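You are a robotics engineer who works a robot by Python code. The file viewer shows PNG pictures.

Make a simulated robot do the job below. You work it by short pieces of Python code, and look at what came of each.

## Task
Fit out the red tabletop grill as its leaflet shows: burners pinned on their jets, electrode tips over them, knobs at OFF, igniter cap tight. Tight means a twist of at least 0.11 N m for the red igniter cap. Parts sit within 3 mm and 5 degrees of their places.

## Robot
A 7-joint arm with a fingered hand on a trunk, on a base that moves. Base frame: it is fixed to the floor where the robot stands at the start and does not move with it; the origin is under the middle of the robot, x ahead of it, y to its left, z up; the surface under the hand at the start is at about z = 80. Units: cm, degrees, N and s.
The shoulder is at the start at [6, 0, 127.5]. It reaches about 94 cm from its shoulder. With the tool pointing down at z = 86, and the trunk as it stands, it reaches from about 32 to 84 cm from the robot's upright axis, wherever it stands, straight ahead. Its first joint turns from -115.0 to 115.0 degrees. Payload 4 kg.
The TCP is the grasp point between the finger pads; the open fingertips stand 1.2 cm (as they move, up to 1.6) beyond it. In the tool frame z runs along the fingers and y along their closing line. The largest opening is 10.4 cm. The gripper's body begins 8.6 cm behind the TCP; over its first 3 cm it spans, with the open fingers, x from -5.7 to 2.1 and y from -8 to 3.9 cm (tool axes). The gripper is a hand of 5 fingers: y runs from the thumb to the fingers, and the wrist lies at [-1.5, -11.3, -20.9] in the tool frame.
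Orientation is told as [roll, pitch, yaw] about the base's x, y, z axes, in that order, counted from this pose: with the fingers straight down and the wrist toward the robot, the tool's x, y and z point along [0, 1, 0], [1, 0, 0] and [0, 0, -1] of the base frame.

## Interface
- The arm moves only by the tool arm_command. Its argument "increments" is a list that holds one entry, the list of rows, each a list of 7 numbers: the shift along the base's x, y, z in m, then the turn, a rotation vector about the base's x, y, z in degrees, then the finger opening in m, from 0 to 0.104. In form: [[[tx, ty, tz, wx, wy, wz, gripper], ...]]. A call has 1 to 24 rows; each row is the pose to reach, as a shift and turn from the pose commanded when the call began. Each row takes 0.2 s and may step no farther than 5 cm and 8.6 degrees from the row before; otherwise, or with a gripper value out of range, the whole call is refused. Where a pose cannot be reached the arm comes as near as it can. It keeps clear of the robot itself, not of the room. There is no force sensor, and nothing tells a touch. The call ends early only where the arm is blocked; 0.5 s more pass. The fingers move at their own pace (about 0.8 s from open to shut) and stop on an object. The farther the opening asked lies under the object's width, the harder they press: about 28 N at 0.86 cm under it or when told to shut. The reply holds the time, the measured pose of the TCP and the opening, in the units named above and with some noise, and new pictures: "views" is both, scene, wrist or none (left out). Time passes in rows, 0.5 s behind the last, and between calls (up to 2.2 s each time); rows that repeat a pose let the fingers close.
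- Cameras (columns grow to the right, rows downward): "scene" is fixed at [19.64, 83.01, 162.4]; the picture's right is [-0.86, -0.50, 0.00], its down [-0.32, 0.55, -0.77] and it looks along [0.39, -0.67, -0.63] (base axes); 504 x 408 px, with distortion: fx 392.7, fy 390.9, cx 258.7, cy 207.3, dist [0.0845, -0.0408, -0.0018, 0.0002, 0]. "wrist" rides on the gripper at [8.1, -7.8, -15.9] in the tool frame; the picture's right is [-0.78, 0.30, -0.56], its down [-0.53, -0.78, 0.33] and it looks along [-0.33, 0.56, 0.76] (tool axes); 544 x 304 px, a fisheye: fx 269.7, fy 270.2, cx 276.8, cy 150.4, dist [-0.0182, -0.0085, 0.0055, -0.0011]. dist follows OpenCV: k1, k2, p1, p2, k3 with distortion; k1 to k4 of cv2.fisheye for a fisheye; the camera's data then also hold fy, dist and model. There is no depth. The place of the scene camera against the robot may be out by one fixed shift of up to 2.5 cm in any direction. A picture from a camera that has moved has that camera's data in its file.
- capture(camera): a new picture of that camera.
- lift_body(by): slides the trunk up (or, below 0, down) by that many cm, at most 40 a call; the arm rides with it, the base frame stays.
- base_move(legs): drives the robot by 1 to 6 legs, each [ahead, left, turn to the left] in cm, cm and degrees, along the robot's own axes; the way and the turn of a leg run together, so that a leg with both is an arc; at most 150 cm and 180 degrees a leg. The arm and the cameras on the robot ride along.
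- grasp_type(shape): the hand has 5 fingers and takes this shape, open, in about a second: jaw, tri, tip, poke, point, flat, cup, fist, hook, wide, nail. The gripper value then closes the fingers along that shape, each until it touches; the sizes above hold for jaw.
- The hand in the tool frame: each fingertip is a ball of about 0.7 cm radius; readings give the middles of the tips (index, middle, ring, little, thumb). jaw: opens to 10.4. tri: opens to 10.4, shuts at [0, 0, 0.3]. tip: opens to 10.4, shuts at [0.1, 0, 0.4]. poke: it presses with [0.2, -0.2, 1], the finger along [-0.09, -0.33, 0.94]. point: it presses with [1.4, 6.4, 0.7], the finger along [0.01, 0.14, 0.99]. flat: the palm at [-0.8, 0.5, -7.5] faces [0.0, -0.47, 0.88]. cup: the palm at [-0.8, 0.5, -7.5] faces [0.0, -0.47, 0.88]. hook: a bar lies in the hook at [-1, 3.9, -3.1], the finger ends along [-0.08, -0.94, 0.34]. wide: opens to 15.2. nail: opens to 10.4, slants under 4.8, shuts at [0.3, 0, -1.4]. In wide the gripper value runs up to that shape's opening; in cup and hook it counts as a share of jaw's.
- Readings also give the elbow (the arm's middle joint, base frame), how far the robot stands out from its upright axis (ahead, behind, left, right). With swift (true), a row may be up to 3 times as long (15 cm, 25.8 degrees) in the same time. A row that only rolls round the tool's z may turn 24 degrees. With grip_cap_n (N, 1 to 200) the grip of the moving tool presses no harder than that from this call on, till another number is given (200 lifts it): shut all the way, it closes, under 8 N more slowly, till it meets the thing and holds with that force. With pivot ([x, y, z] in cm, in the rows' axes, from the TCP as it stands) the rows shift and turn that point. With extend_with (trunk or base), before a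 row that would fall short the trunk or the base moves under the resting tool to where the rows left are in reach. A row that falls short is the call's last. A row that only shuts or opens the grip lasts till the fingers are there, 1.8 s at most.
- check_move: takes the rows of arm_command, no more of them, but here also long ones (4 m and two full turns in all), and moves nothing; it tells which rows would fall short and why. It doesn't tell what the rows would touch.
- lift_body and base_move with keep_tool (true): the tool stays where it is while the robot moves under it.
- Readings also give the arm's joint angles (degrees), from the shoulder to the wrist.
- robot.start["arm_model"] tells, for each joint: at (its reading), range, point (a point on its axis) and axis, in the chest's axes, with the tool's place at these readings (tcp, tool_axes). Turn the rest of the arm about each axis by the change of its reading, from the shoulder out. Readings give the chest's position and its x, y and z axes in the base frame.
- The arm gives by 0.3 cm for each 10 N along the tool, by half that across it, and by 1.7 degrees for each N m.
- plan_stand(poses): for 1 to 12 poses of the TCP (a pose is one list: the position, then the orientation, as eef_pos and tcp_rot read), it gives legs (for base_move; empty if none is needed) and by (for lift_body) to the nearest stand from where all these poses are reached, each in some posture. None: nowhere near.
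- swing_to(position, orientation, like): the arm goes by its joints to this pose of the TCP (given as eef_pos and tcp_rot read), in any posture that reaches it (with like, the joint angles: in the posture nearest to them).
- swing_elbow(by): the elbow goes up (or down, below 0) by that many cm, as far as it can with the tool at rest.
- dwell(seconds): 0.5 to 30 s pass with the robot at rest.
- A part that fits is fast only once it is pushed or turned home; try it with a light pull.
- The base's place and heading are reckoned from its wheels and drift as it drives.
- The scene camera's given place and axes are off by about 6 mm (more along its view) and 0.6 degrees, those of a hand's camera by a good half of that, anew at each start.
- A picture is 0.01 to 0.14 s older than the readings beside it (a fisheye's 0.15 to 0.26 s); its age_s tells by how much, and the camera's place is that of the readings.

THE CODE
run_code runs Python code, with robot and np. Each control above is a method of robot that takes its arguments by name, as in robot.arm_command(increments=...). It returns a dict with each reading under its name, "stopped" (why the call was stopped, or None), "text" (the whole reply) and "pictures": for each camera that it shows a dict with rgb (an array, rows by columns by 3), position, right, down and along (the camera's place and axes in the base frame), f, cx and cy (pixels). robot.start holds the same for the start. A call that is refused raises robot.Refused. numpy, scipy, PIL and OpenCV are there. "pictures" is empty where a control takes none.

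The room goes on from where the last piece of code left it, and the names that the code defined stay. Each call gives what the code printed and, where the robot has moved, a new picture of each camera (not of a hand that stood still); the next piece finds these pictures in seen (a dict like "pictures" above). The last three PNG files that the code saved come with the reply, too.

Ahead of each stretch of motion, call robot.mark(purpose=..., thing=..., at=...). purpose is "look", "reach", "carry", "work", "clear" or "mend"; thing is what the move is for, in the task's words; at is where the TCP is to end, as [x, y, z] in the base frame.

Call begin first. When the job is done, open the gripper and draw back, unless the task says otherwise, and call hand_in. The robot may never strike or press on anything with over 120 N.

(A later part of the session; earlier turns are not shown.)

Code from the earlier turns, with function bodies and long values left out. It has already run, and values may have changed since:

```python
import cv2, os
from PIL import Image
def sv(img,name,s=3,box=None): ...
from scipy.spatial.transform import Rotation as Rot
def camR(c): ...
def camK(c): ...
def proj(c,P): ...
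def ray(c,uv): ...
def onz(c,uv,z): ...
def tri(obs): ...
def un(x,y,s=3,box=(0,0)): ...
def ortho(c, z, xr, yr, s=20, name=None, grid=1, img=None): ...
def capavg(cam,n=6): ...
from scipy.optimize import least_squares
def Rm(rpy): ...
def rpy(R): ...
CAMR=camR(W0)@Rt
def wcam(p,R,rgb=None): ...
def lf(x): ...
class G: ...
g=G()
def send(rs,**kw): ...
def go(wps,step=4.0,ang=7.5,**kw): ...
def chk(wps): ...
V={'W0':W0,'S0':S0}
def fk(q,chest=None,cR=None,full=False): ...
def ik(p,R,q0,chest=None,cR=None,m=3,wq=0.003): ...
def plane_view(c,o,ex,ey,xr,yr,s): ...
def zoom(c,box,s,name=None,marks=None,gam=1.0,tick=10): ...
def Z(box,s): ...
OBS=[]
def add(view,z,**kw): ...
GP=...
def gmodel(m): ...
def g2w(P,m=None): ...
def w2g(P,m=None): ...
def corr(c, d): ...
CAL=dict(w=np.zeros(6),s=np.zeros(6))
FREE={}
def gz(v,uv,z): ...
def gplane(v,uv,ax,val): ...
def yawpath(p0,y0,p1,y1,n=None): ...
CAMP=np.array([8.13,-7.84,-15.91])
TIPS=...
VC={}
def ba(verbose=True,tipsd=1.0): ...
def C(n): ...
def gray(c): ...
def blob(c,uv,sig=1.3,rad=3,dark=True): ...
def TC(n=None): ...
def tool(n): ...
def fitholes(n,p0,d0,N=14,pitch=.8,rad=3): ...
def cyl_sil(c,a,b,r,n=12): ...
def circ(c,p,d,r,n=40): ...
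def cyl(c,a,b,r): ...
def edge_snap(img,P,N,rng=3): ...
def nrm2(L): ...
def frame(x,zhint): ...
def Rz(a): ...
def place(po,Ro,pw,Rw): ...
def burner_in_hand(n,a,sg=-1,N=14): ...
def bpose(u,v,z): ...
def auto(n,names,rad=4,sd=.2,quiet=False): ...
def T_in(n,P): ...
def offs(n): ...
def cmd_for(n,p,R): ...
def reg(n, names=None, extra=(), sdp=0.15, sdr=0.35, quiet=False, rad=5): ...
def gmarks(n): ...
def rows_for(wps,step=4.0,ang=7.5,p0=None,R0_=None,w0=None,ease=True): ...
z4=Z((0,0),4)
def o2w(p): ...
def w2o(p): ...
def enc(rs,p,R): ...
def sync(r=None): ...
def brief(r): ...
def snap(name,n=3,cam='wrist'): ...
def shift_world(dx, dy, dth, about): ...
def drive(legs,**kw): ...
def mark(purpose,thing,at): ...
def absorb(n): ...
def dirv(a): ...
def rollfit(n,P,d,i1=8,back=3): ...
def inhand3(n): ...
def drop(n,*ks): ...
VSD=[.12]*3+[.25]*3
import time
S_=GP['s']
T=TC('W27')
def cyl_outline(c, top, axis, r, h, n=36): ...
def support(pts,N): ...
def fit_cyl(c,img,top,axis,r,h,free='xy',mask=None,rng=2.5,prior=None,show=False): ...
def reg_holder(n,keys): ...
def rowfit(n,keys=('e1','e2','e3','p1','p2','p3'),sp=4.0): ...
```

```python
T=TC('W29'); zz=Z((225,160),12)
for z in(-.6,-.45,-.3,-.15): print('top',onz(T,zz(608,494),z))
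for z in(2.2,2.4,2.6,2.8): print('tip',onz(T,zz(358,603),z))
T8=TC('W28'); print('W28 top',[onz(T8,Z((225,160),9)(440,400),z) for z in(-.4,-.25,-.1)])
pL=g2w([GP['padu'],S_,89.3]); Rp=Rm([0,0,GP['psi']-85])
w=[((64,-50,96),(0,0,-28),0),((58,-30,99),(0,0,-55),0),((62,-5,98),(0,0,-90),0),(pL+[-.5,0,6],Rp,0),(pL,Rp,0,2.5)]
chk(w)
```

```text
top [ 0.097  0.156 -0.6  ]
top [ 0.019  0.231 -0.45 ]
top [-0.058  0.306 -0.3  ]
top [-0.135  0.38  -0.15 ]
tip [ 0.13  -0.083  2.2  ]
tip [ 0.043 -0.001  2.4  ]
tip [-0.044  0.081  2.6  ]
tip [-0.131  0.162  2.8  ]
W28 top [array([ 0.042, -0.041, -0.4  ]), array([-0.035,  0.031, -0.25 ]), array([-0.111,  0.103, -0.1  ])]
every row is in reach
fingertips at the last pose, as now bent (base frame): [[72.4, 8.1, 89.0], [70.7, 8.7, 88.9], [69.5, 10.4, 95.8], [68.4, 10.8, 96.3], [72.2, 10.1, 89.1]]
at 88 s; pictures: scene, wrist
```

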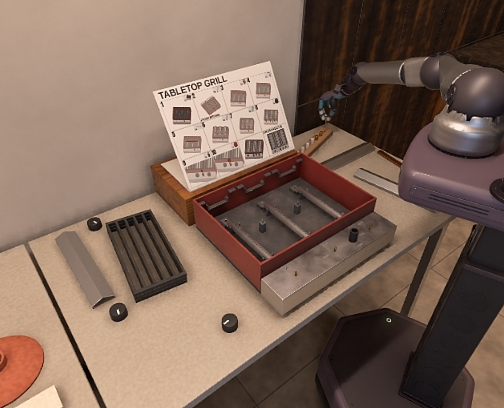

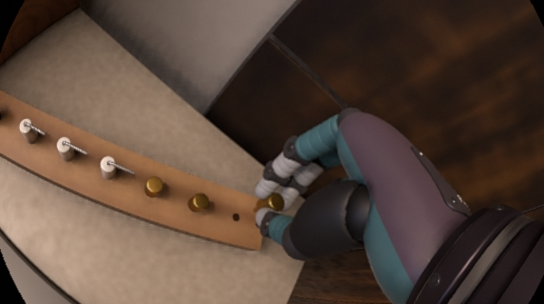

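```python
go(w); snap('W30'); print(g.last['fingertips']); reg('W30',['rLl','rMr','pegR','rMl'],sdp=.25,sdr=.5)
zoom(V['W30'],(0,0,400,304),4,'a.png',marks=gmarks('W30'),gam=.7); zoom(V['W30'],(215,160,310,250),12,'b.png',gam=.7)
```

```text
t 91.4 pos [ 59.73 -19.19  98.62] rot [ -0.3  -0.2 -69.8] w 0.54 | cmd [ 59.71 -19.29  98.57] [  0.   0. -70.] | q [50.7, 71.6, 59.9, 116.9, -113.4, 82.3, 139.8] 
t 95.2 pos [71.82  9.55 89.32] rot [   0.     0.  -106.5] w 0.69 | cmd [71.84  9.47 89.3 ] [   0.     0.  -106.8] | q [-9.2, 91.6, 50.7, 47.0, -76.5, 95.4, 158.9] 
[[0.94, 0.9, 0.22], [-0.9, 0.77, 0.34], [-2.49, -0.46, -6.52], [-3.66, -0.49, -7.17], [0.0, -0.88, 0.26]]
W30 {'rLl': ([0.9, -5.9], 62), 'rMr': ([2.6, -5.3], 6), 'pegR': ([5.4, -6.4], 25)}
W30 reg [ 0.32  0.21  0.19 -0.92 -1.14 -0.19] res {'rLl': [0.1, 0.1], 'rMr': [0.6, -0.8], 'pegR': [-1.6, 0.7]} offs [ 0.37 -0.76  0.23] [-1.17  0.73 -0.29]
at 95 s; pictures: scene, wrist, a.png, b.png
```

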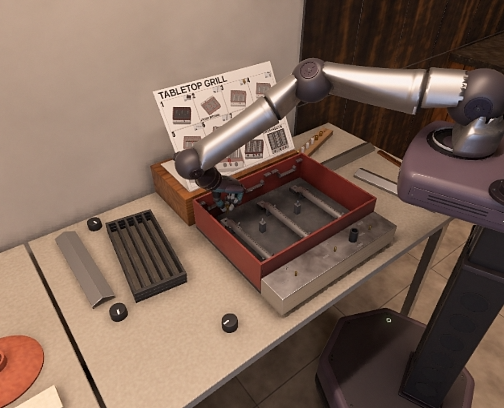

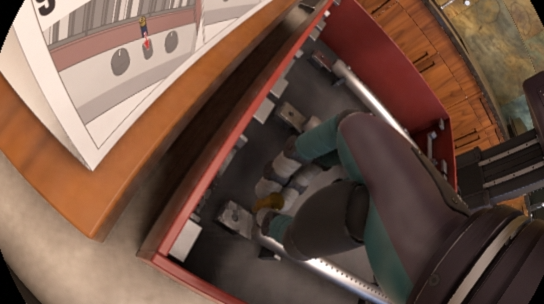

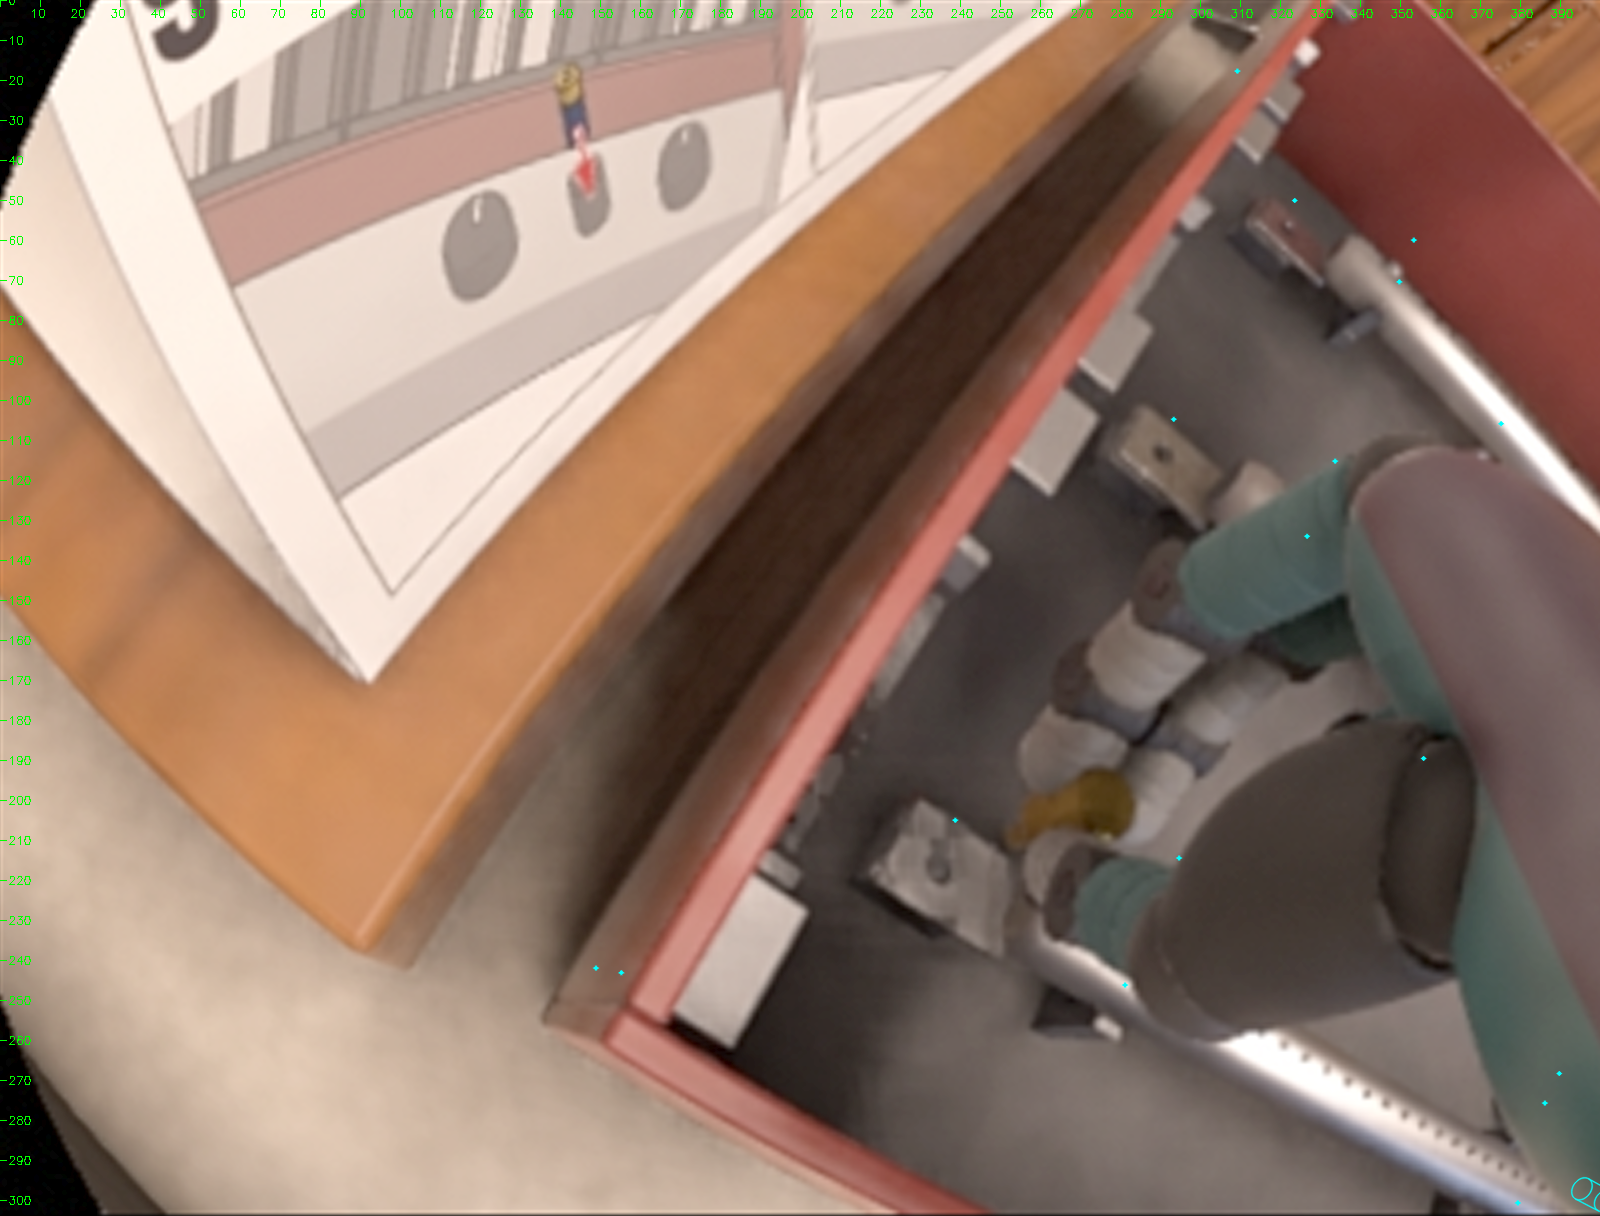

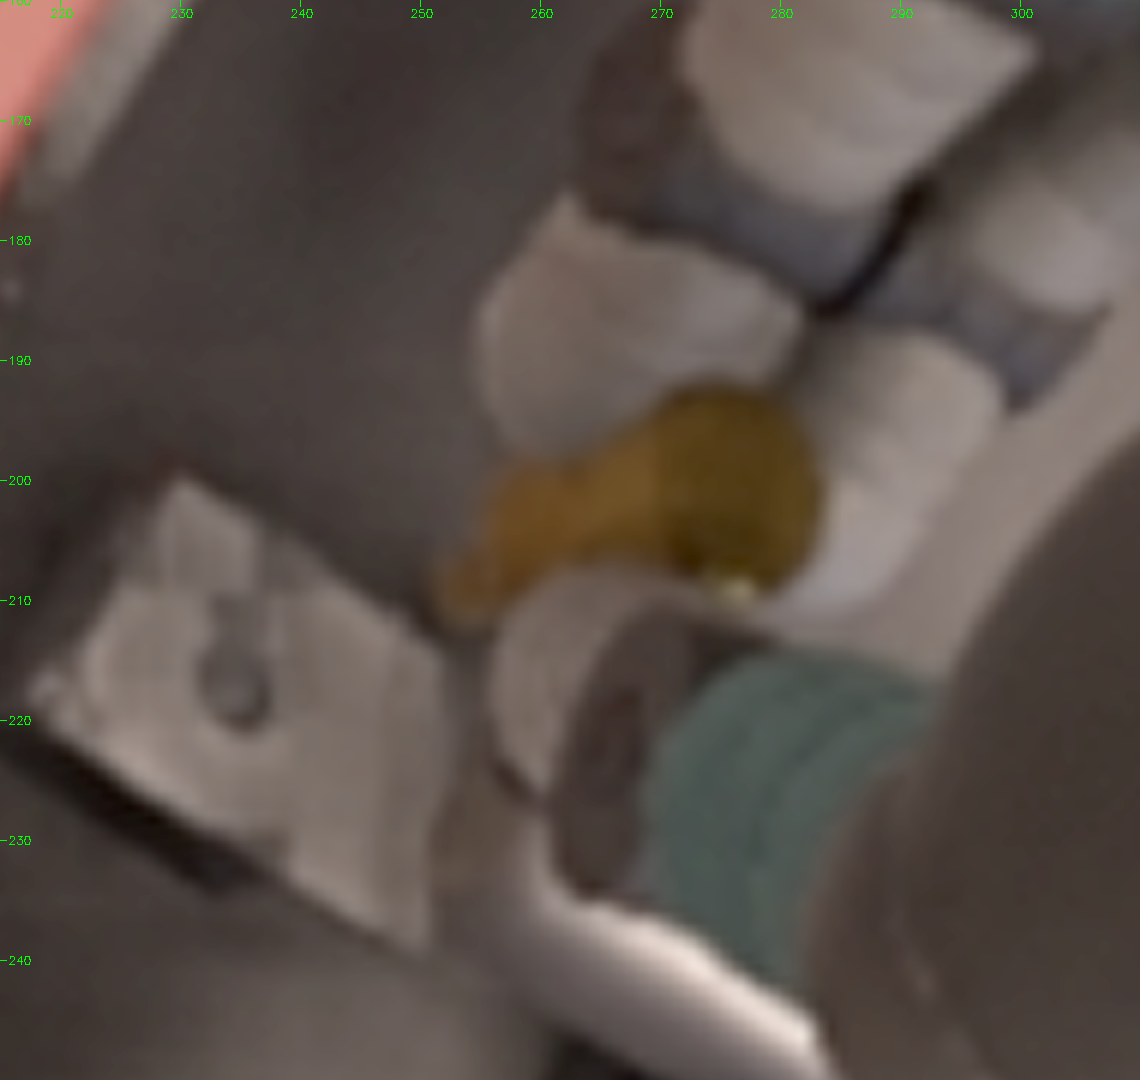

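```python
GP.update(lu=14.22,l1=4.35,l2=6.6,lz=90.8)
_gm0=gmodel
def gmodel(m):
    d=_gm0(m)
    for n,k in zip('LMR',(1,0,-1)):
        for e,su in(('B',1),('F',-1)):
            for j,dv in enumerate((m['l2'],m['l1'],-m['l1'],-m['l2'])): d['g%s%s%d'%(e,n,j)]=(su*m['lu'],k*m['s']+dv,m['lz'])
    return d
add('W3',Z((0,120),5.4),gBR3=(713,454),gBR2=(622,520),gBR1=(284,771),gBR0=(205,831),gBM3=(175,855))
add('W7',Z((20,90),9),gFR3=(326,943),gFR2=(464,718)); add('W7',Z((130,0),9),gFM3=(196,622),gFR0=(152,668),gFL3=(695,153),gFL2=(783,82))
drop('W7','gFL2','gFL3'); add('W7',Z((130,0),9),gFM0=(695,153),gFL3=(783,82)); drop('W7','gFM0','gFL3'); add('W7',Z((130,0),9),gFL3=(695,153),gFL2=(783,82))
add('W1',Z((0,150),8),gFL3=(372,632),gFM0=(408,665),gFM1=(517,772),gFM2=(1000,1153))
add('W25',z4,gBR3=(725,864),gBR2=(627,890),gBR1=(252,972),gBR0=(159,991),gBM3=(128,996))
add('W24',z4,gBL0=(193,986),gBL1=(258,906),gBL2=(525,609),gBL3=(595,539),gBM0=(619,519))
drop('W30'); add('W30',z4,rLl=(1108,1028),rimBL=(603,1042,.6),gBL1=(807,912),gBL0=(733,1048),gBL3=(1099,423),gBL2=(1051,494),gBM1=(1152,330,.4),gBM0=(1112,392,.4),rRr=(1394,268,.5),lfBL=(369,683,.6)); VC['W30']=np.zeros(6)
from scipy.sparse import lil_matrix
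def ba(verbose=True,tipsd=1.0):
    keys=list(GP); gm=gmodel(GP)
    fr=sorted({o[1] for o in OBS if o[1] not in gm}); fr=[f for f in fr if sum(o[1]==f for o in OBS)>1]
    for f in fr: FREE[f]=tri([(C(o[0]),o[2]) for o in OBS if o[1]==f])[0]
    views=sorted({o[0] for o in OBS}); wv=[v for v in views if v[0]=='W']; sts=sorted({V[v].get('stand',0) for v in wv}-{0})
    n=len(keys); iv=n+12; ifr=iv+6*len(wv); ist=ifr+3*len(fr)
    x0=np.r_[[GP[k] for k in keys],CAL['w'],CAL['s'],np.zeros(6*len(wv)),np.ravel([FREE[f] for f in fr]),np.zeros(3*len(sts))]
    use={v:[o for o in OBS if o[0]==v and(o[1] in gm or o[1] in fr)] for v in views}; T=wcam(np.zeros(3),np.eye(3))
    def stv(c,s):
        A=Rz(s[2]); o=dict(c); o['position']=A@(c['position']-[55,0,0])+[55+s[0],s[1],0]
        for k in('right','down','along'): o[k]=A@c[k]
        return o
    def cam(x,v):
        if v[0]!='W': return corr(V[v],x[n+6:n+12])
        c=V[v]; s=c.get('stand',0)
        if s: c=stv(c,x[ist+3*sts.index(s):][:3])
        return corr(corr(c,x[n:n+6]),x[iv+6*wv.index(v):][:6])
    def f(x,raw=False):
        m=dict(zip(keys,x[:n])); gg=gmodel(m); P=dict(zip(gg,g2w(list(gg.values()),m))); P.update({k:x[ifr+3*i:][:3] for i,k in enumerate(fr)})
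        res=[];rw=[]
        for v in views:
            e=proj(cam(x,v),np.array([P[o[1]] for o in use[v]]))-np.array([o[2] for o in use[v]]); res.append((e/np.array([o[3] for o in use[v]])[:,None]).ravel())
            if raw: rw+=[(v,o[1],a.round(1).tolist()) for o,a in zip(use[v],e)]
        e=proj(corr(T,x[n:n+6]),np.array([t[0] for t in TIPS]))-np.array([t[1] for t in TIPS]); res.append(e.ravel()/tipsd)
        if raw: return rw+[('T','tip',a.round(1).tolist()) for a in e]
        res+=[x[n:n+6]/[.3,.3,.3,.35,.35,.35],x[n+6:n+12]/[1.5,1.5,1.5,.5,.5,.5],x[iv:ifr]/np.tile(VSD,len(wv)),(x[:n]-x0[:n])/20,x[ist:]/.5]
        return np.concatenate(res)
    f0=f(x0); Sp=np.zeros((len(f0),len(x0)),bool)
    for j in range(len(x0)):
        x=x0.copy(); x[j]+=1e-3; Sp[:,j]=f(x)!=f0
    from scipy.optimize._numdiff import approx_derivative,group_columns
    from scipy.sparse import csc_matrix
    Sp=csc_matrix(Sp); grp=group_columns(Sp)
    r=least_squares(f,x0,jac=lambda x:approx_derivative(f,x,method='2-point',abs_step=1e-5,sparsity=(Sp,grp)).toarray(),loss='soft_l1',f_scale=2,max_nfev=15)
    sd=np.sqrt(np.diag(np.linalg.inv(r.jac.T@r.jac))); rw=f(r.x,True)
    GP.update(dict(zip(keys,r.x[:n]))); CAL['w']=r.x[n:n+6]; CAL['s']=r.x[n+6:n+12]
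    for i,k in enumerate(fr): FREE[k]=r.x[ifr+3*i:][:3]
    for i,v in enumerate(wv): VC[v]=r.x[iv+6*i:][:6]
    cur=g.stand
    for i,s in enumerate(sts):
        d=r.x[ist+3*i:][:3]; keep=(g.odo.copy(),g.p.copy(),g.R.copy()); g.stand=s; shift_world(d[0],d[1],d[2],np.array([55.,0])); g.stand=cur
        if s!=cur: g.odo,g.p,g.R=keep
        print('stand',s,d.round(2))
    if verbose:
        print(' '.join('%s=%.2f(%.2f)'%(k,GP[k],s) for k,s in zip(keys,sd)))
        print('wrist',CAL['w'].round(2),sd[n:n+6].round(2),'scene',CAL['s'].round(2),'rms',np.sqrt(np.mean(r.fun**2)))
        print({v:VC[v].round(2).tolist() for v in wv}); print({k:FREE[k].round(2).tolist() for k in fr}); print([a for a in rw if np.abs(a[2]).max()>.9])
TIPS+=[(V['W27']['rd']['fingertips'][0],Z((180,140),9)(805,333)),(V['W27']['rd']['fingertips'][1],Z((180,140),9)(952,437))]
t0=time.time(); ba(); print(time.time()-t0)
```

```text
stand 1 [ 0.09  0.27 -0.02]
stand 2 [-0.11 -0.22 -0.  ]
x=56.88(0.07) y=0.65(0.07) psi=-21.82(0.14) s=13.98(0.03) padu=10.69(0.03) padz=83.94(0.10) socku=-11.97(0.03) sockv=-3.62(0.02) sockz=84.24(0.09) ru=6.03(0.02) fu=-9.68(0.02) pw=1.67(0.01) pz=85.60(0.09) pegu=1.50(0.02) pegv=6.98(0.02) pegz=87.69(0.09) a=16.05(0.04) b=21.51(0.05) rimz=92.51(0.09) ai=15.51(0.35) bi=20.92(0.29) flz=82.88(0.46) stemu=-20.66(0.05) stemz=89.05(0.10) tubeu=-20.70(0.06) tubev=-6.98(0.06) tubez=91.14(0.11) panu=-24.33(0.09) panz=87.61(0.14) lu=14.31(0.03) l1=4.33(0.01) l2=6.60(0.02) lz=90.84(0.09)
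wrist [ 0.2  -0.29 -0.08  0.46 -0.11  0.04] [0.05 0.05 0.08 0.1  0.1  0.11] scene [ 1.4  -0.27 -0.8   0.05  0.13 -0.3 ] rms 2.4401623196679925
{'W0': [0.07, 0.11, -0.15, -0.09, -0.01, 0.01], 'W1': [0.05, 0.07, 0.02, -0.05, -0.15, -0.0], 'W10': [0.08, 0.05, -0.03, -0.17, 0.14, 0.23], 'W11': [0.1, -0.07, 0.01, -0.16, -0.17, -0.08], 'W12': [0.08, 0.13, -0.09, -0.14, 0.04, -0.03], 'W14': [0.06, -0.04, 0.05, -0.0, 0.05, -0.01], 'W15': [0.03, 0.04, 0.17, -0.06, 0.14, 0.0], 'W18': [-0.05, 0.04, -0.03, -0.1, -0.07, -0.01], 'W2': [-0.06, 0.14, 0.02, -0.12, -0.54, -0.38], 'W20': [-0.04, 0.02, -0.04, 0.13, -0.01, 0.18], 'W21': [0.04, 0.02, -0.13, 0.35, 0.2, 0.02], 'W22': [0.04, 0.04, -0.02, 0.28, 0.17, 0.08], 'W24': [0.05, -0.03, 0.14, -0.09, 0.13, 0.08], 'W25': [-0.13, 0.11, 0.02, 0.07, -0.19, -0.01], 'W26': [0.04, 0.09, 0.13, -0.03, 0.03, -0.1], 'W27': [0.01, -0.06, -0.08, 0.02, 0.05, 0.03], 'W3': [0.06, -0.09, -0.05, -0.11, 0.2, -0.13], 'W30': [-0.07, -0.01, 0.1, -0.04, 0.15, -0.11], 'W4': [-0.01, 0.04, -0.13, 0.12, -0.25, -0.21], 'W5': [-0.02, 0.01, -0.01, -0.01, -0.03, -0.02], 'W6': [-0.0, 0.0, 0.03, -0.06, 0.02, -0.02], 'W7': [-0.04, -0.18, 0.03, -0.2, 0.29, 0.67]}
{'b1hole': [26.57, -17.44, 80.7], 'bat': [70.19, -35.67, 85.48], 'bh1': [43.87, -30.85, 82.3], 'bh13': [36.26, -24.97, 82.21], 'bh7': [40.08, -27.92, 82.32], 'cap': [55.21, -26.71, 82.74], 'e1': [70.03, -40.76, 84.57], 'e2': [69.85, -44.79, 84.59], 'e3': [69.66, -48.78, 84.59], 'grBR': [95.6, 16.83, 83.8], 'grFL': [76.32, 43.86, 83.52], 'grFR': [69.29, 31.98, 83.56], 'hFR': [66.56, -63.74, 82.14], 'hNR': [67.96, -32.69, 81.93], 'lfBL': [83.58, 11.1, 91.61], 'lfBR': [67.53, -27.72, 91.66], 'lfTL': [97.39, 5.39, 117.88], 'lfTR': [81.69, -33.7, 117.85], 'p1': [69.51, -52.83, 83.9], 'p2': [69.35, -56.94, 83.81], 'p3':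 [69.21, -61.05, 83.71], 'tAf': [46.65, -43.78, 81.19], 'tAn': [47.89, -38.18, 81.14], 'tAr': [47.26, -41.06, 82.45], 'tBn': [58.27, -31.96, 81.4], 'tBn2': [47.09, -60.17, 81.4], 'tBr': [60.93, -32.99, 82.78], 'tBr2': [49.88, -60.68, 82.98], 'tabC': [72.26, -72.86, 80.56]}
[('S0', 'lfBR', [0.1, -1.0]), ('W0', 'panBR', [1.7, -0.7]), ('W10', 'fMr', [-1.0, -0.3]), ('W11', 'rimFL', [-0.1, -1.5]), ('W2', 'lfBL', [0.0, 1.5]), ('W20', 'rMr', [0.5, -1.3]), ('W20', 'rimFR', [0.4, 1.0]), ('W25', 'padR', [-1.0, -0.5]), ('W30', 'gBL3', [-0.3, -1.2]), ('W7', 'rimBL', [-1.0, 0.8]), ('W7', 'gFL3', [11.6, -9.5]), ('W7', 'gFL2', [9.7, -8.0]), ('T', 'tip', [-1.0, -0.9]), ('T', 'tip', [-0.6, 1.3]), ('T', 'tip', [1.0, -0.4]), ('T', 'tip', [-1.6, -0.2]), ('T', 'tip', [-0.2, -1.8])]
11.964023351669312
at 95 s; pictures: none, as the robot has not moved
```

```python
drop('W7','gFL2','gFL3'); ba(False); S_=GP['s']; U=Rz(GP['psi'])[:,0]; Vv=Rz(GP['psi'])[:,1]; print(GP['s'],GP['padz'],CAL['w'])
reg('W30'); zz=Z((215,160),12); T=TC('W30')
print('tab hole seen',gz('W30',zz(238,683),GP['padz']+.2),'pad hole in tool',T_in('W30',g2w([GP['padu'],S_,GP['padz']])))
print([onz(T,zz(733,492),z) for z in(-.45,-.3,-.15)]); print([onz(T,zz(472,592),z) for z in(2.4,2.6,2.8)])
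mk=cyl(T,[-.03,.3,-.3],[-.03,.2,1.4],.65)+cyl(T,[-.03,.2,1.4],[-.03,.13,2.6],.24)+[circ(C('W30'),g2w([GP['padu'],S_,GP['padz']+.2]),[0,0,1],.37)]
zoom(V['W30'],(215,180,295,240),16,'a.png',gam=.6,marks=mk)
```

```text
stand 1 [ 0.01 -0.01  0.01]
stand 2 [-0.02 -0.02  0.02]
13.982668492867585 83.9210401981838 [ 0.198 -0.305 -0.069  0.421 -0.113  0.043]
W30 reg [-0.03 -0.03  0.04 -0.01  0.02  0.02] res {'rLl': [0.0, -0.0], 'rimBL': [0.3, -0.2], 'gBL1': [0.3, -0.1], 'gBL0': [-0.3, 0.2], 'gBL3': [-0.3, -1.2], 'gBL2': [-0.0, 0.4], 'gBM1': [-0.0, 0.2], 'gBM0': [0.3, 0.4], 'rRr': [0.2, -0.0], 'lfBL': [-0.2, -0.0]} offs [ 0.2  -0.3  -0.03] [ 0.02 -0.16 -0.24]
tab hole seen [10.644 14.088 84.121] pad hole in tool [ 0.458 -0.249  5.409]
[array([ 0.044,  0.264, -0.45 ]), array([-0.034,  0.339, -0.3  ]), array([-0.111,  0.414, -0.15 ])]
[array([0.165, 0.047, 2.4  ]), array([0.079, 0.129, 2.6  ]), array([-0.008,  0.211,  2.8  ])]
at 95 s; pictures: a.png
```

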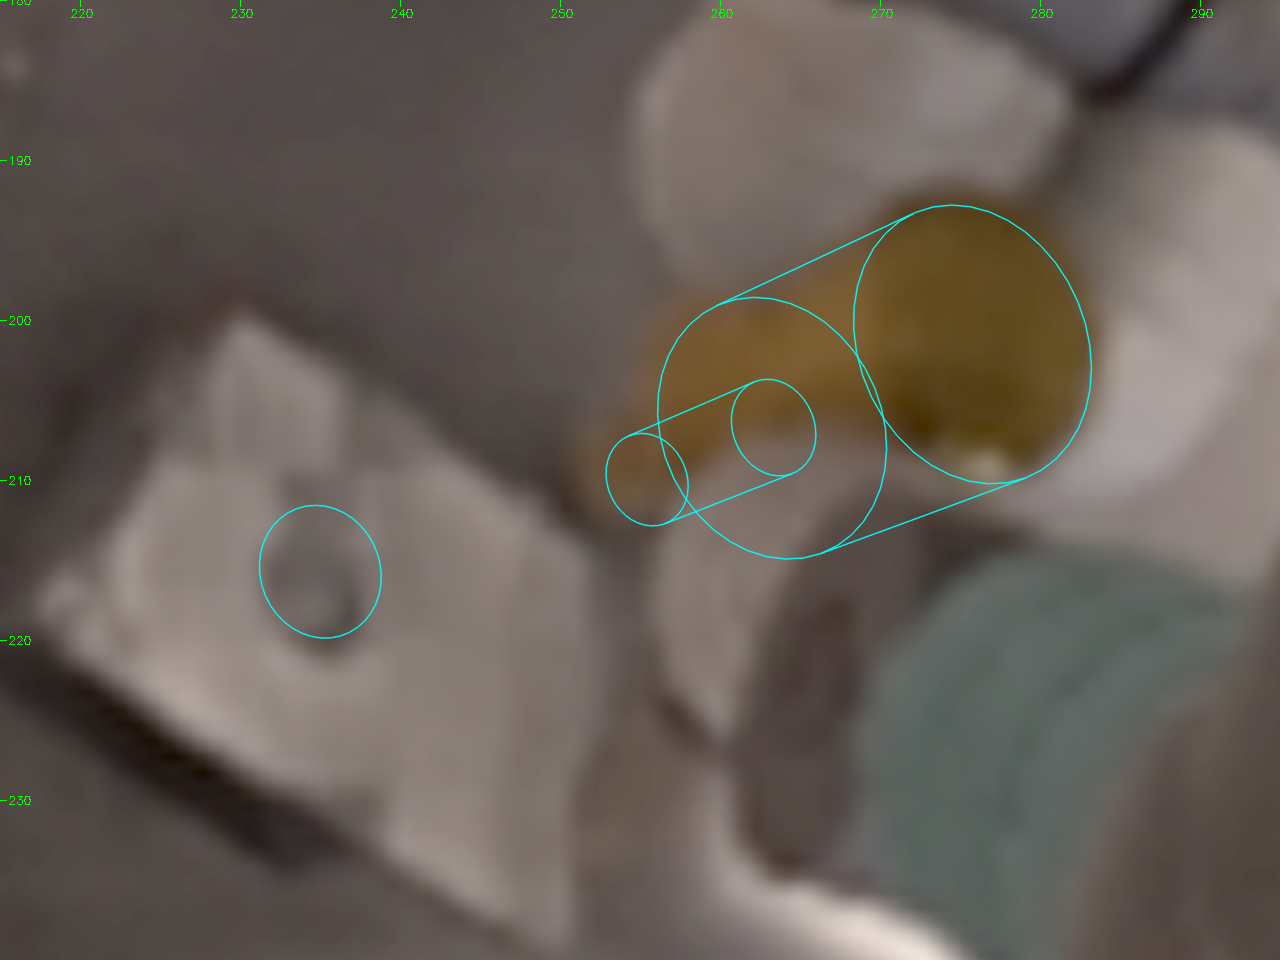

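```python
def P3(k):
    gm=gmodel(GP); return g2w(gm[k]) if k in gm else FREE.get(k)
def opatch(c,p,half,res=.05):
    t=np.arange(-half,half+1e-9,res); X,Y=np.meshgrid(t,t); uv=proj(c,np.stack([p[0]+X,p[1]+Y,np.full_like(X,p[2])],-1)).astype(np.float32)
    ok=uv.min()>1 and uv[...,0].max()<c['rgb'].shape[1]-2 and uv[...,1].max()<c['rgb'].shape[0]-2
    return cv2.remap(c['rgb'].astype(np.float32),uv[...,0],uv[...,1],cv2.INTER_CUBIC,borderMode=cv2.BORDER_REPLICATE),ok
def track(src,n,keys=None,half=.6,search=.7,thr=.85,quiet=False):
    out={}
    for s in ([src] if isinstance(src,str) else src):
        for o in [o for o in OBS if o[0]==s and (keys is None or o[1] in keys)]:
            p=P3(o[1])
            if p is None: continue
            ps=onz(C(s),o[2],p[2]); a,ok=opatch(C(s),ps,half); b,_=opatch(C(n),p,half+search); _,ok2=opatch(C(n),p,half*.7)
            if not(ok and ok2): continue
            m=cv2.matchTemplate(b,a,cv2.TM_CCOEFF_NORMED); _,mx,_,(i,j)=cv2.minMaxLoc(m)
            if mx<thr or i in(0,m.shape[1]-1) or j in(0,m.shape[0]-1) or (o[1] in out and out[o[1]]>mx): continue
            di=.5*(m[j,i-1]-m[j,i+1])/(m[j,i-1]-2*mx+m[j,i+1]); dj=.5*(m[j-1,i]-m[j+1,i])/(m[j-1,i]-2*mx+m[j+1,i])
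            q=p+np.array([(i+di)*.05-search,(j+dj)*.05-search,0]); add(n,lambda x,y:(x,y),**{o[1]:tuple(proj(C(n),q))+(o[3],)}); out[o[1]]=round(mx,2)
    if not quiet: print('tracked',out)
def align(a,b):
    a=np.array(a,float)/np.linalg.norm(a); b=np.array(b,float)/np.linalg.norm(b); v=np.cross(a,b); s=np.linalg.norm(v)
    return np.eye(3) if s<1e-9 else Rot.from_rotvec(v/s*np.arctan2(s,a@b)).as_matrix()
tip=np.array([0,.16,2.75]); axis=tip-[-.03,.34,-.3]
Rn=Rm([0,0,GP['psi']-85]); Rw=align(Rn@axis,[0,0,-1])@Rn
hole=g2w([GP['padu'],S_+.03,GP['padz']])
p,R=cmd_for('W30',hole+[0,0,.55]-Rw@tip,Rw); go([(p,R,0,1.2)]); snap('W31'); VC['W31']=VC['W30'].copy(); track('W30','W31'); reg('W31')
print('hole in tool',T_in('W31',hole),'tip',tip); print(g.last['fingertips'])
mk=cyl(T,tip-axis*.4,tip,.26)+[circ(C('W31'),hole+[0,0,.2],[0,0,1],.37)]
zoom(V['W31'],(215,180,295,240),16,'a.png',gam=.6,marks=mk); zoom(V['W31'],(215,180,295,240),16,'b.png',gam=.6)
```

```text
t 96.5 pos [72.24  9.63 87.21] rot [  -0.6   -3.4 -107.1] w 0.74 | cmd [72.33  9.67 87.17] [  -0.4   -3.3 -107.1] | q [-14.6, 96.7, 49.0, 35.3, -76.3, 98.0, 154.1] 
tracked {'gBL1': 0.93, 'gBL0': 0.88, 'gBL3': 0.88, 'gBM1': 0.94, 'gBM0': 0.94, 'rRr': 0.96, 'lfBL': 0.95}
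W31 reg [ 0.07  0.02 -0.08 -0.28  0.07 -0.25] res {'gBL1': [0.7, -1.1], 'gBL0': [-0.7, 0.8], 'gBL3': [-0.1, -0.8], 'gBM1': [-0.4, 0.4], 'gBM0': [0.2, 0.3], 'rRr': [0.2, 0.4], 'lfBL': [0.5, 0.5]} offs [ 0.19 -0.24 -0.11] [-0.36 -0.52 -0.17]
hole in tool [0.009 0.082 3.378] tip [0.   0.16 2.75]
[[0.94, 0.9, 0.22], [-1.0, 0.81, 0.23], [-2.49, -0.46, -6.52], [-3.66, -0.49, -7.17], [-0.02, -0.97, 0.22]]
at 97 s; pictures: scene, wrist, a.png, b.png
```

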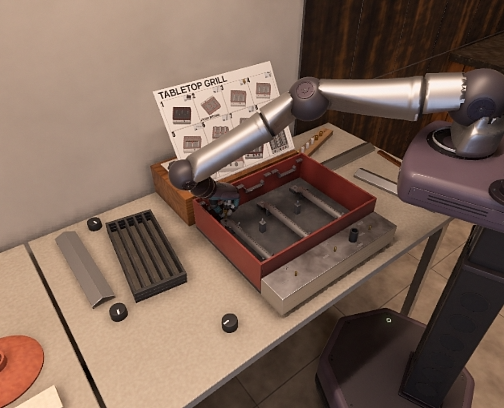

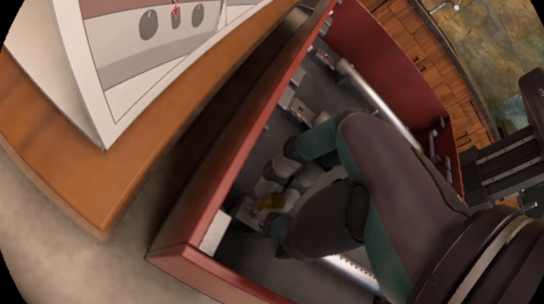

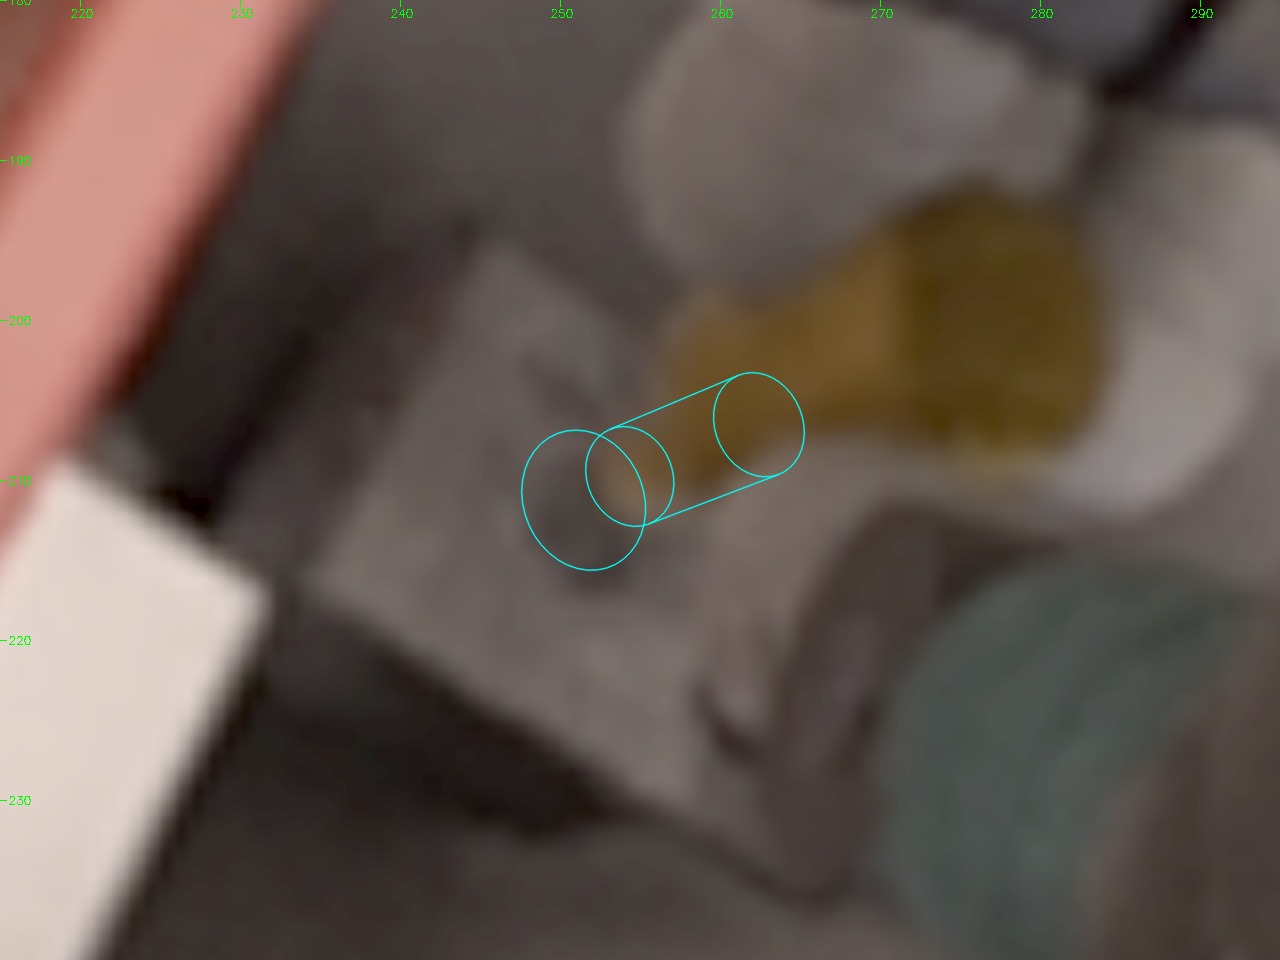

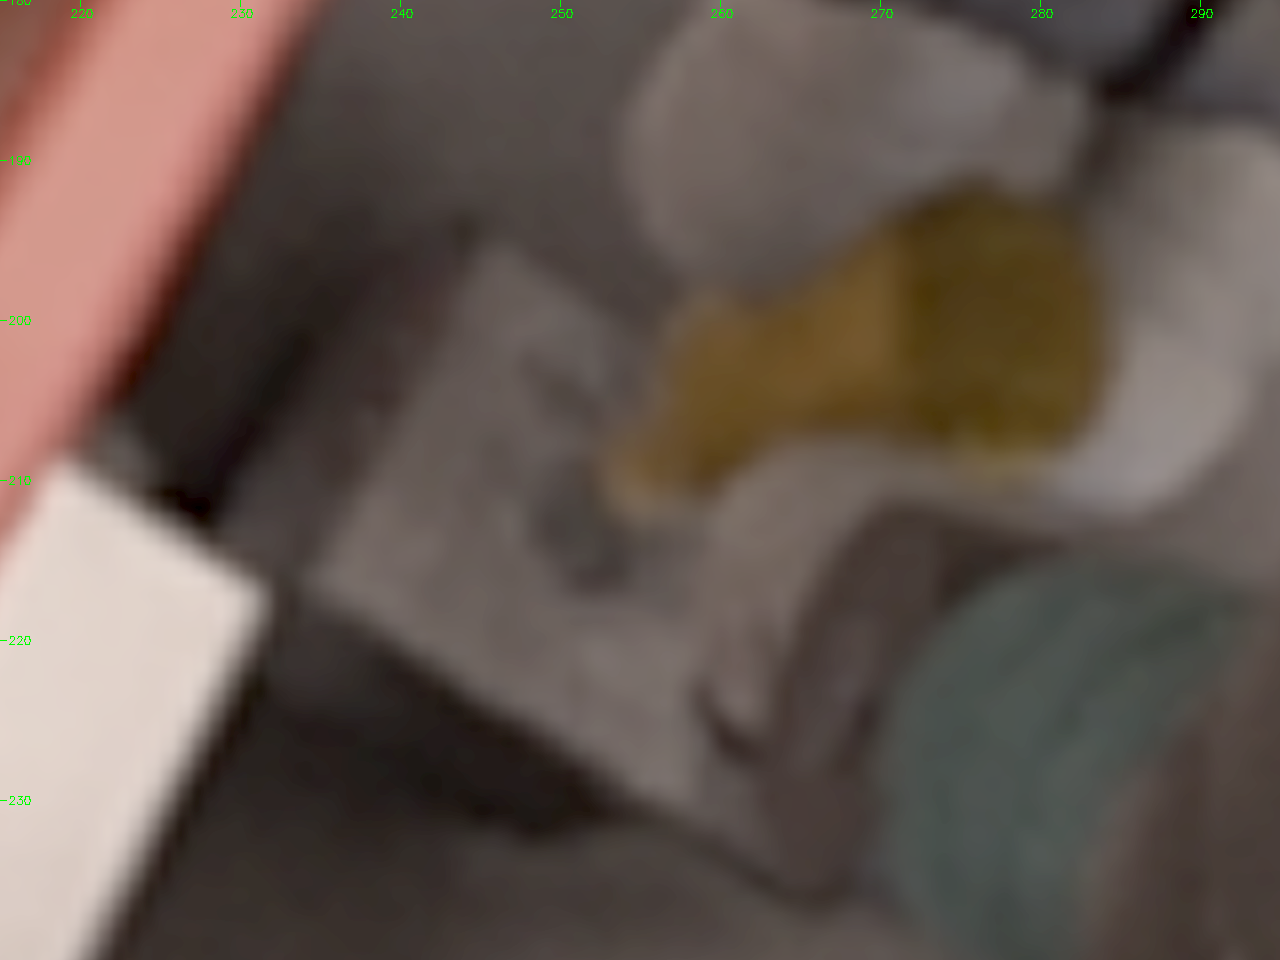

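```python
mark('work','first pin into the left tab',hole+[0,0,1.7])
d=g.R@np.array([.08,-.09,0]); d[2]=0
go([(g.p+d+[0,0,-.2],None,0,.3),(g.p+d+[0,0,-1.15],None,0,.3)]); snap('W32'); VC['W32']=VC['W31'].copy(); track(['W30','W31'],'W32'); reg('W32')
print('hole in tool',T_in('W32',hole),'tip',tip); print(g.last['fingertips'])
mk=[circ(C('W32'),hole+[0,0,.2],[0,0,1],.37)]
Image.fromarray(np.hstack([zoom(V[n],(230,180,295,240),12,gam=.55,marks=mk if n=='W32' else None) for n in['W31','W32']])).save('a.png')
```

```text
t 98.0 pos [72.6   9.7  86.55] rot [  -0.4   -3.3 -107. ] w 0.6 | cmd [72.44  9.73 86.02] [  -0.4   -3.3 -107.1] | q [-15.7, 98.0, 48.6, 32.5, -76.2, 97.8, 153.2] 
tracked {'gBL1': 0.98, 'gBL3': 0.92, 'gBM1': 0.96, 'gBM0': 0.97, 'rRr': 0.98, 'lfBL': 0.98, 'gBL0': 0.99}
W32 reg [ 0.03  0.09 -0.09 -0.17  0.05 -0.29] res {'gBL1': [0.9, -1.3], 'gBL0': [-0.8, 0.9], 'gBL3': [-0.1, -0.8], 'gBM1': [0.0, 0.2], 'gBM0': [-0.2, 0.4], 'rRr': [0.2, 0.4], 'lfBL': [0.6, 0.6]} offs [ 0.14 -0.24 -0.65] [-0.34 -0.41 -0.08]
hole in tool [-0.14   0.22   2.773] tip [0.   0.16 2.75]
[[1.01, 0.91, 0.45], [-1.0, 0.81, 0.23], [-2.49, -0.46, -6.52], [-3.66, -0.49, -7.17], [-0.11, -0.83, 0.16]]
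at 98 s; pictures: scene, wrist, a.png
```

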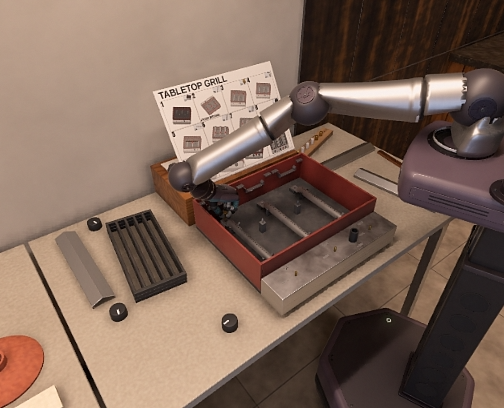

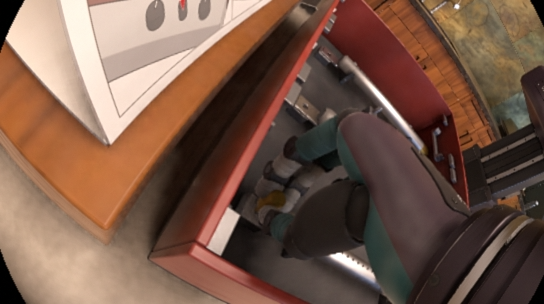

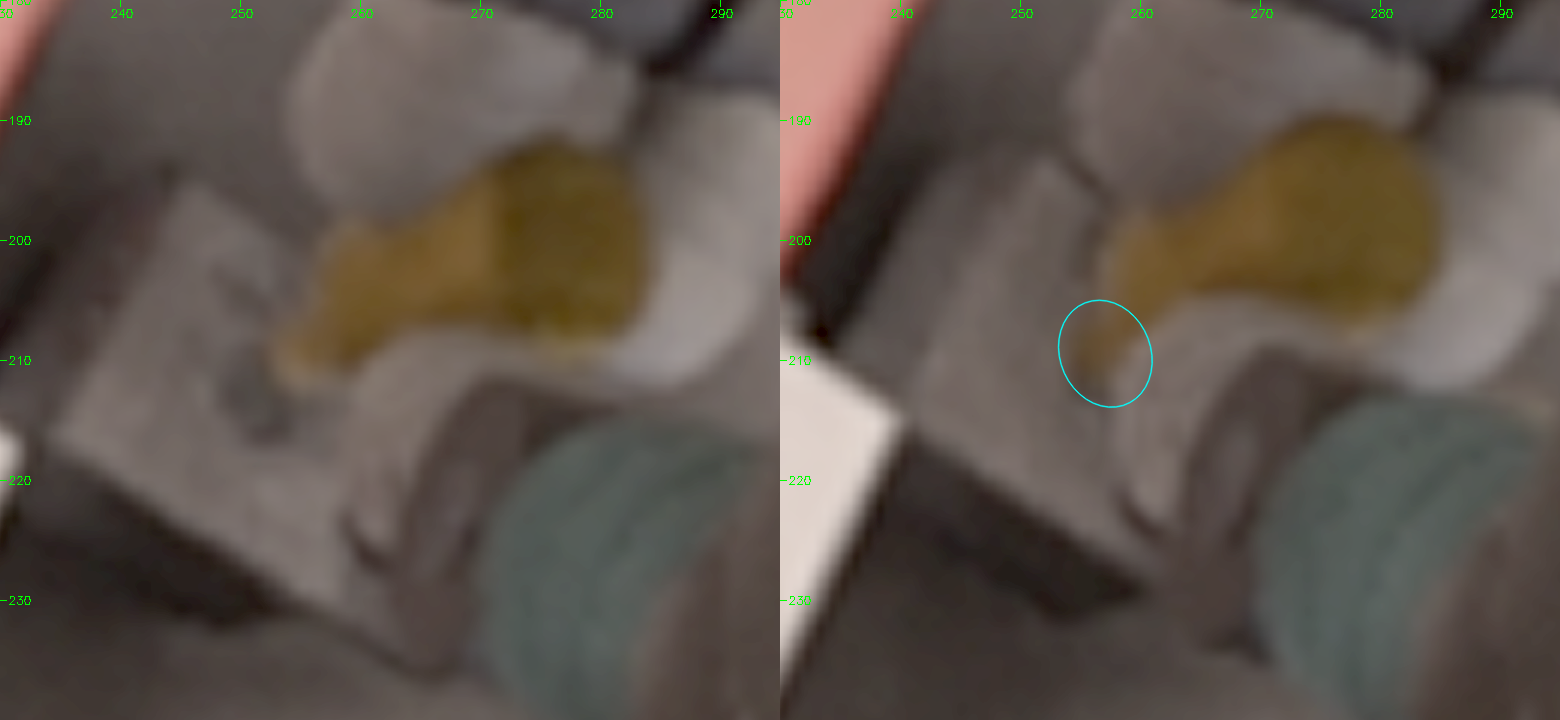

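```python
snap('S32',6,'scene'); cs=C('S32'); p,R=tool('W32')
zoom(V['S32'],(165,150,275,250),12,'a.png',gam=.6,marks=[proj(cs,p),proj(cs,p+R@[0,-5,-6]),proj(cs,p+R@[0,-7,-6]),proj(cs,p+R@[-1.5,-11.3,-20.9])])
zoom(V['W32'],(130,90,470,304),4.5,'b.png',gam=.55)
```

```text
at 98 s; pictures: a.png, b.png
```

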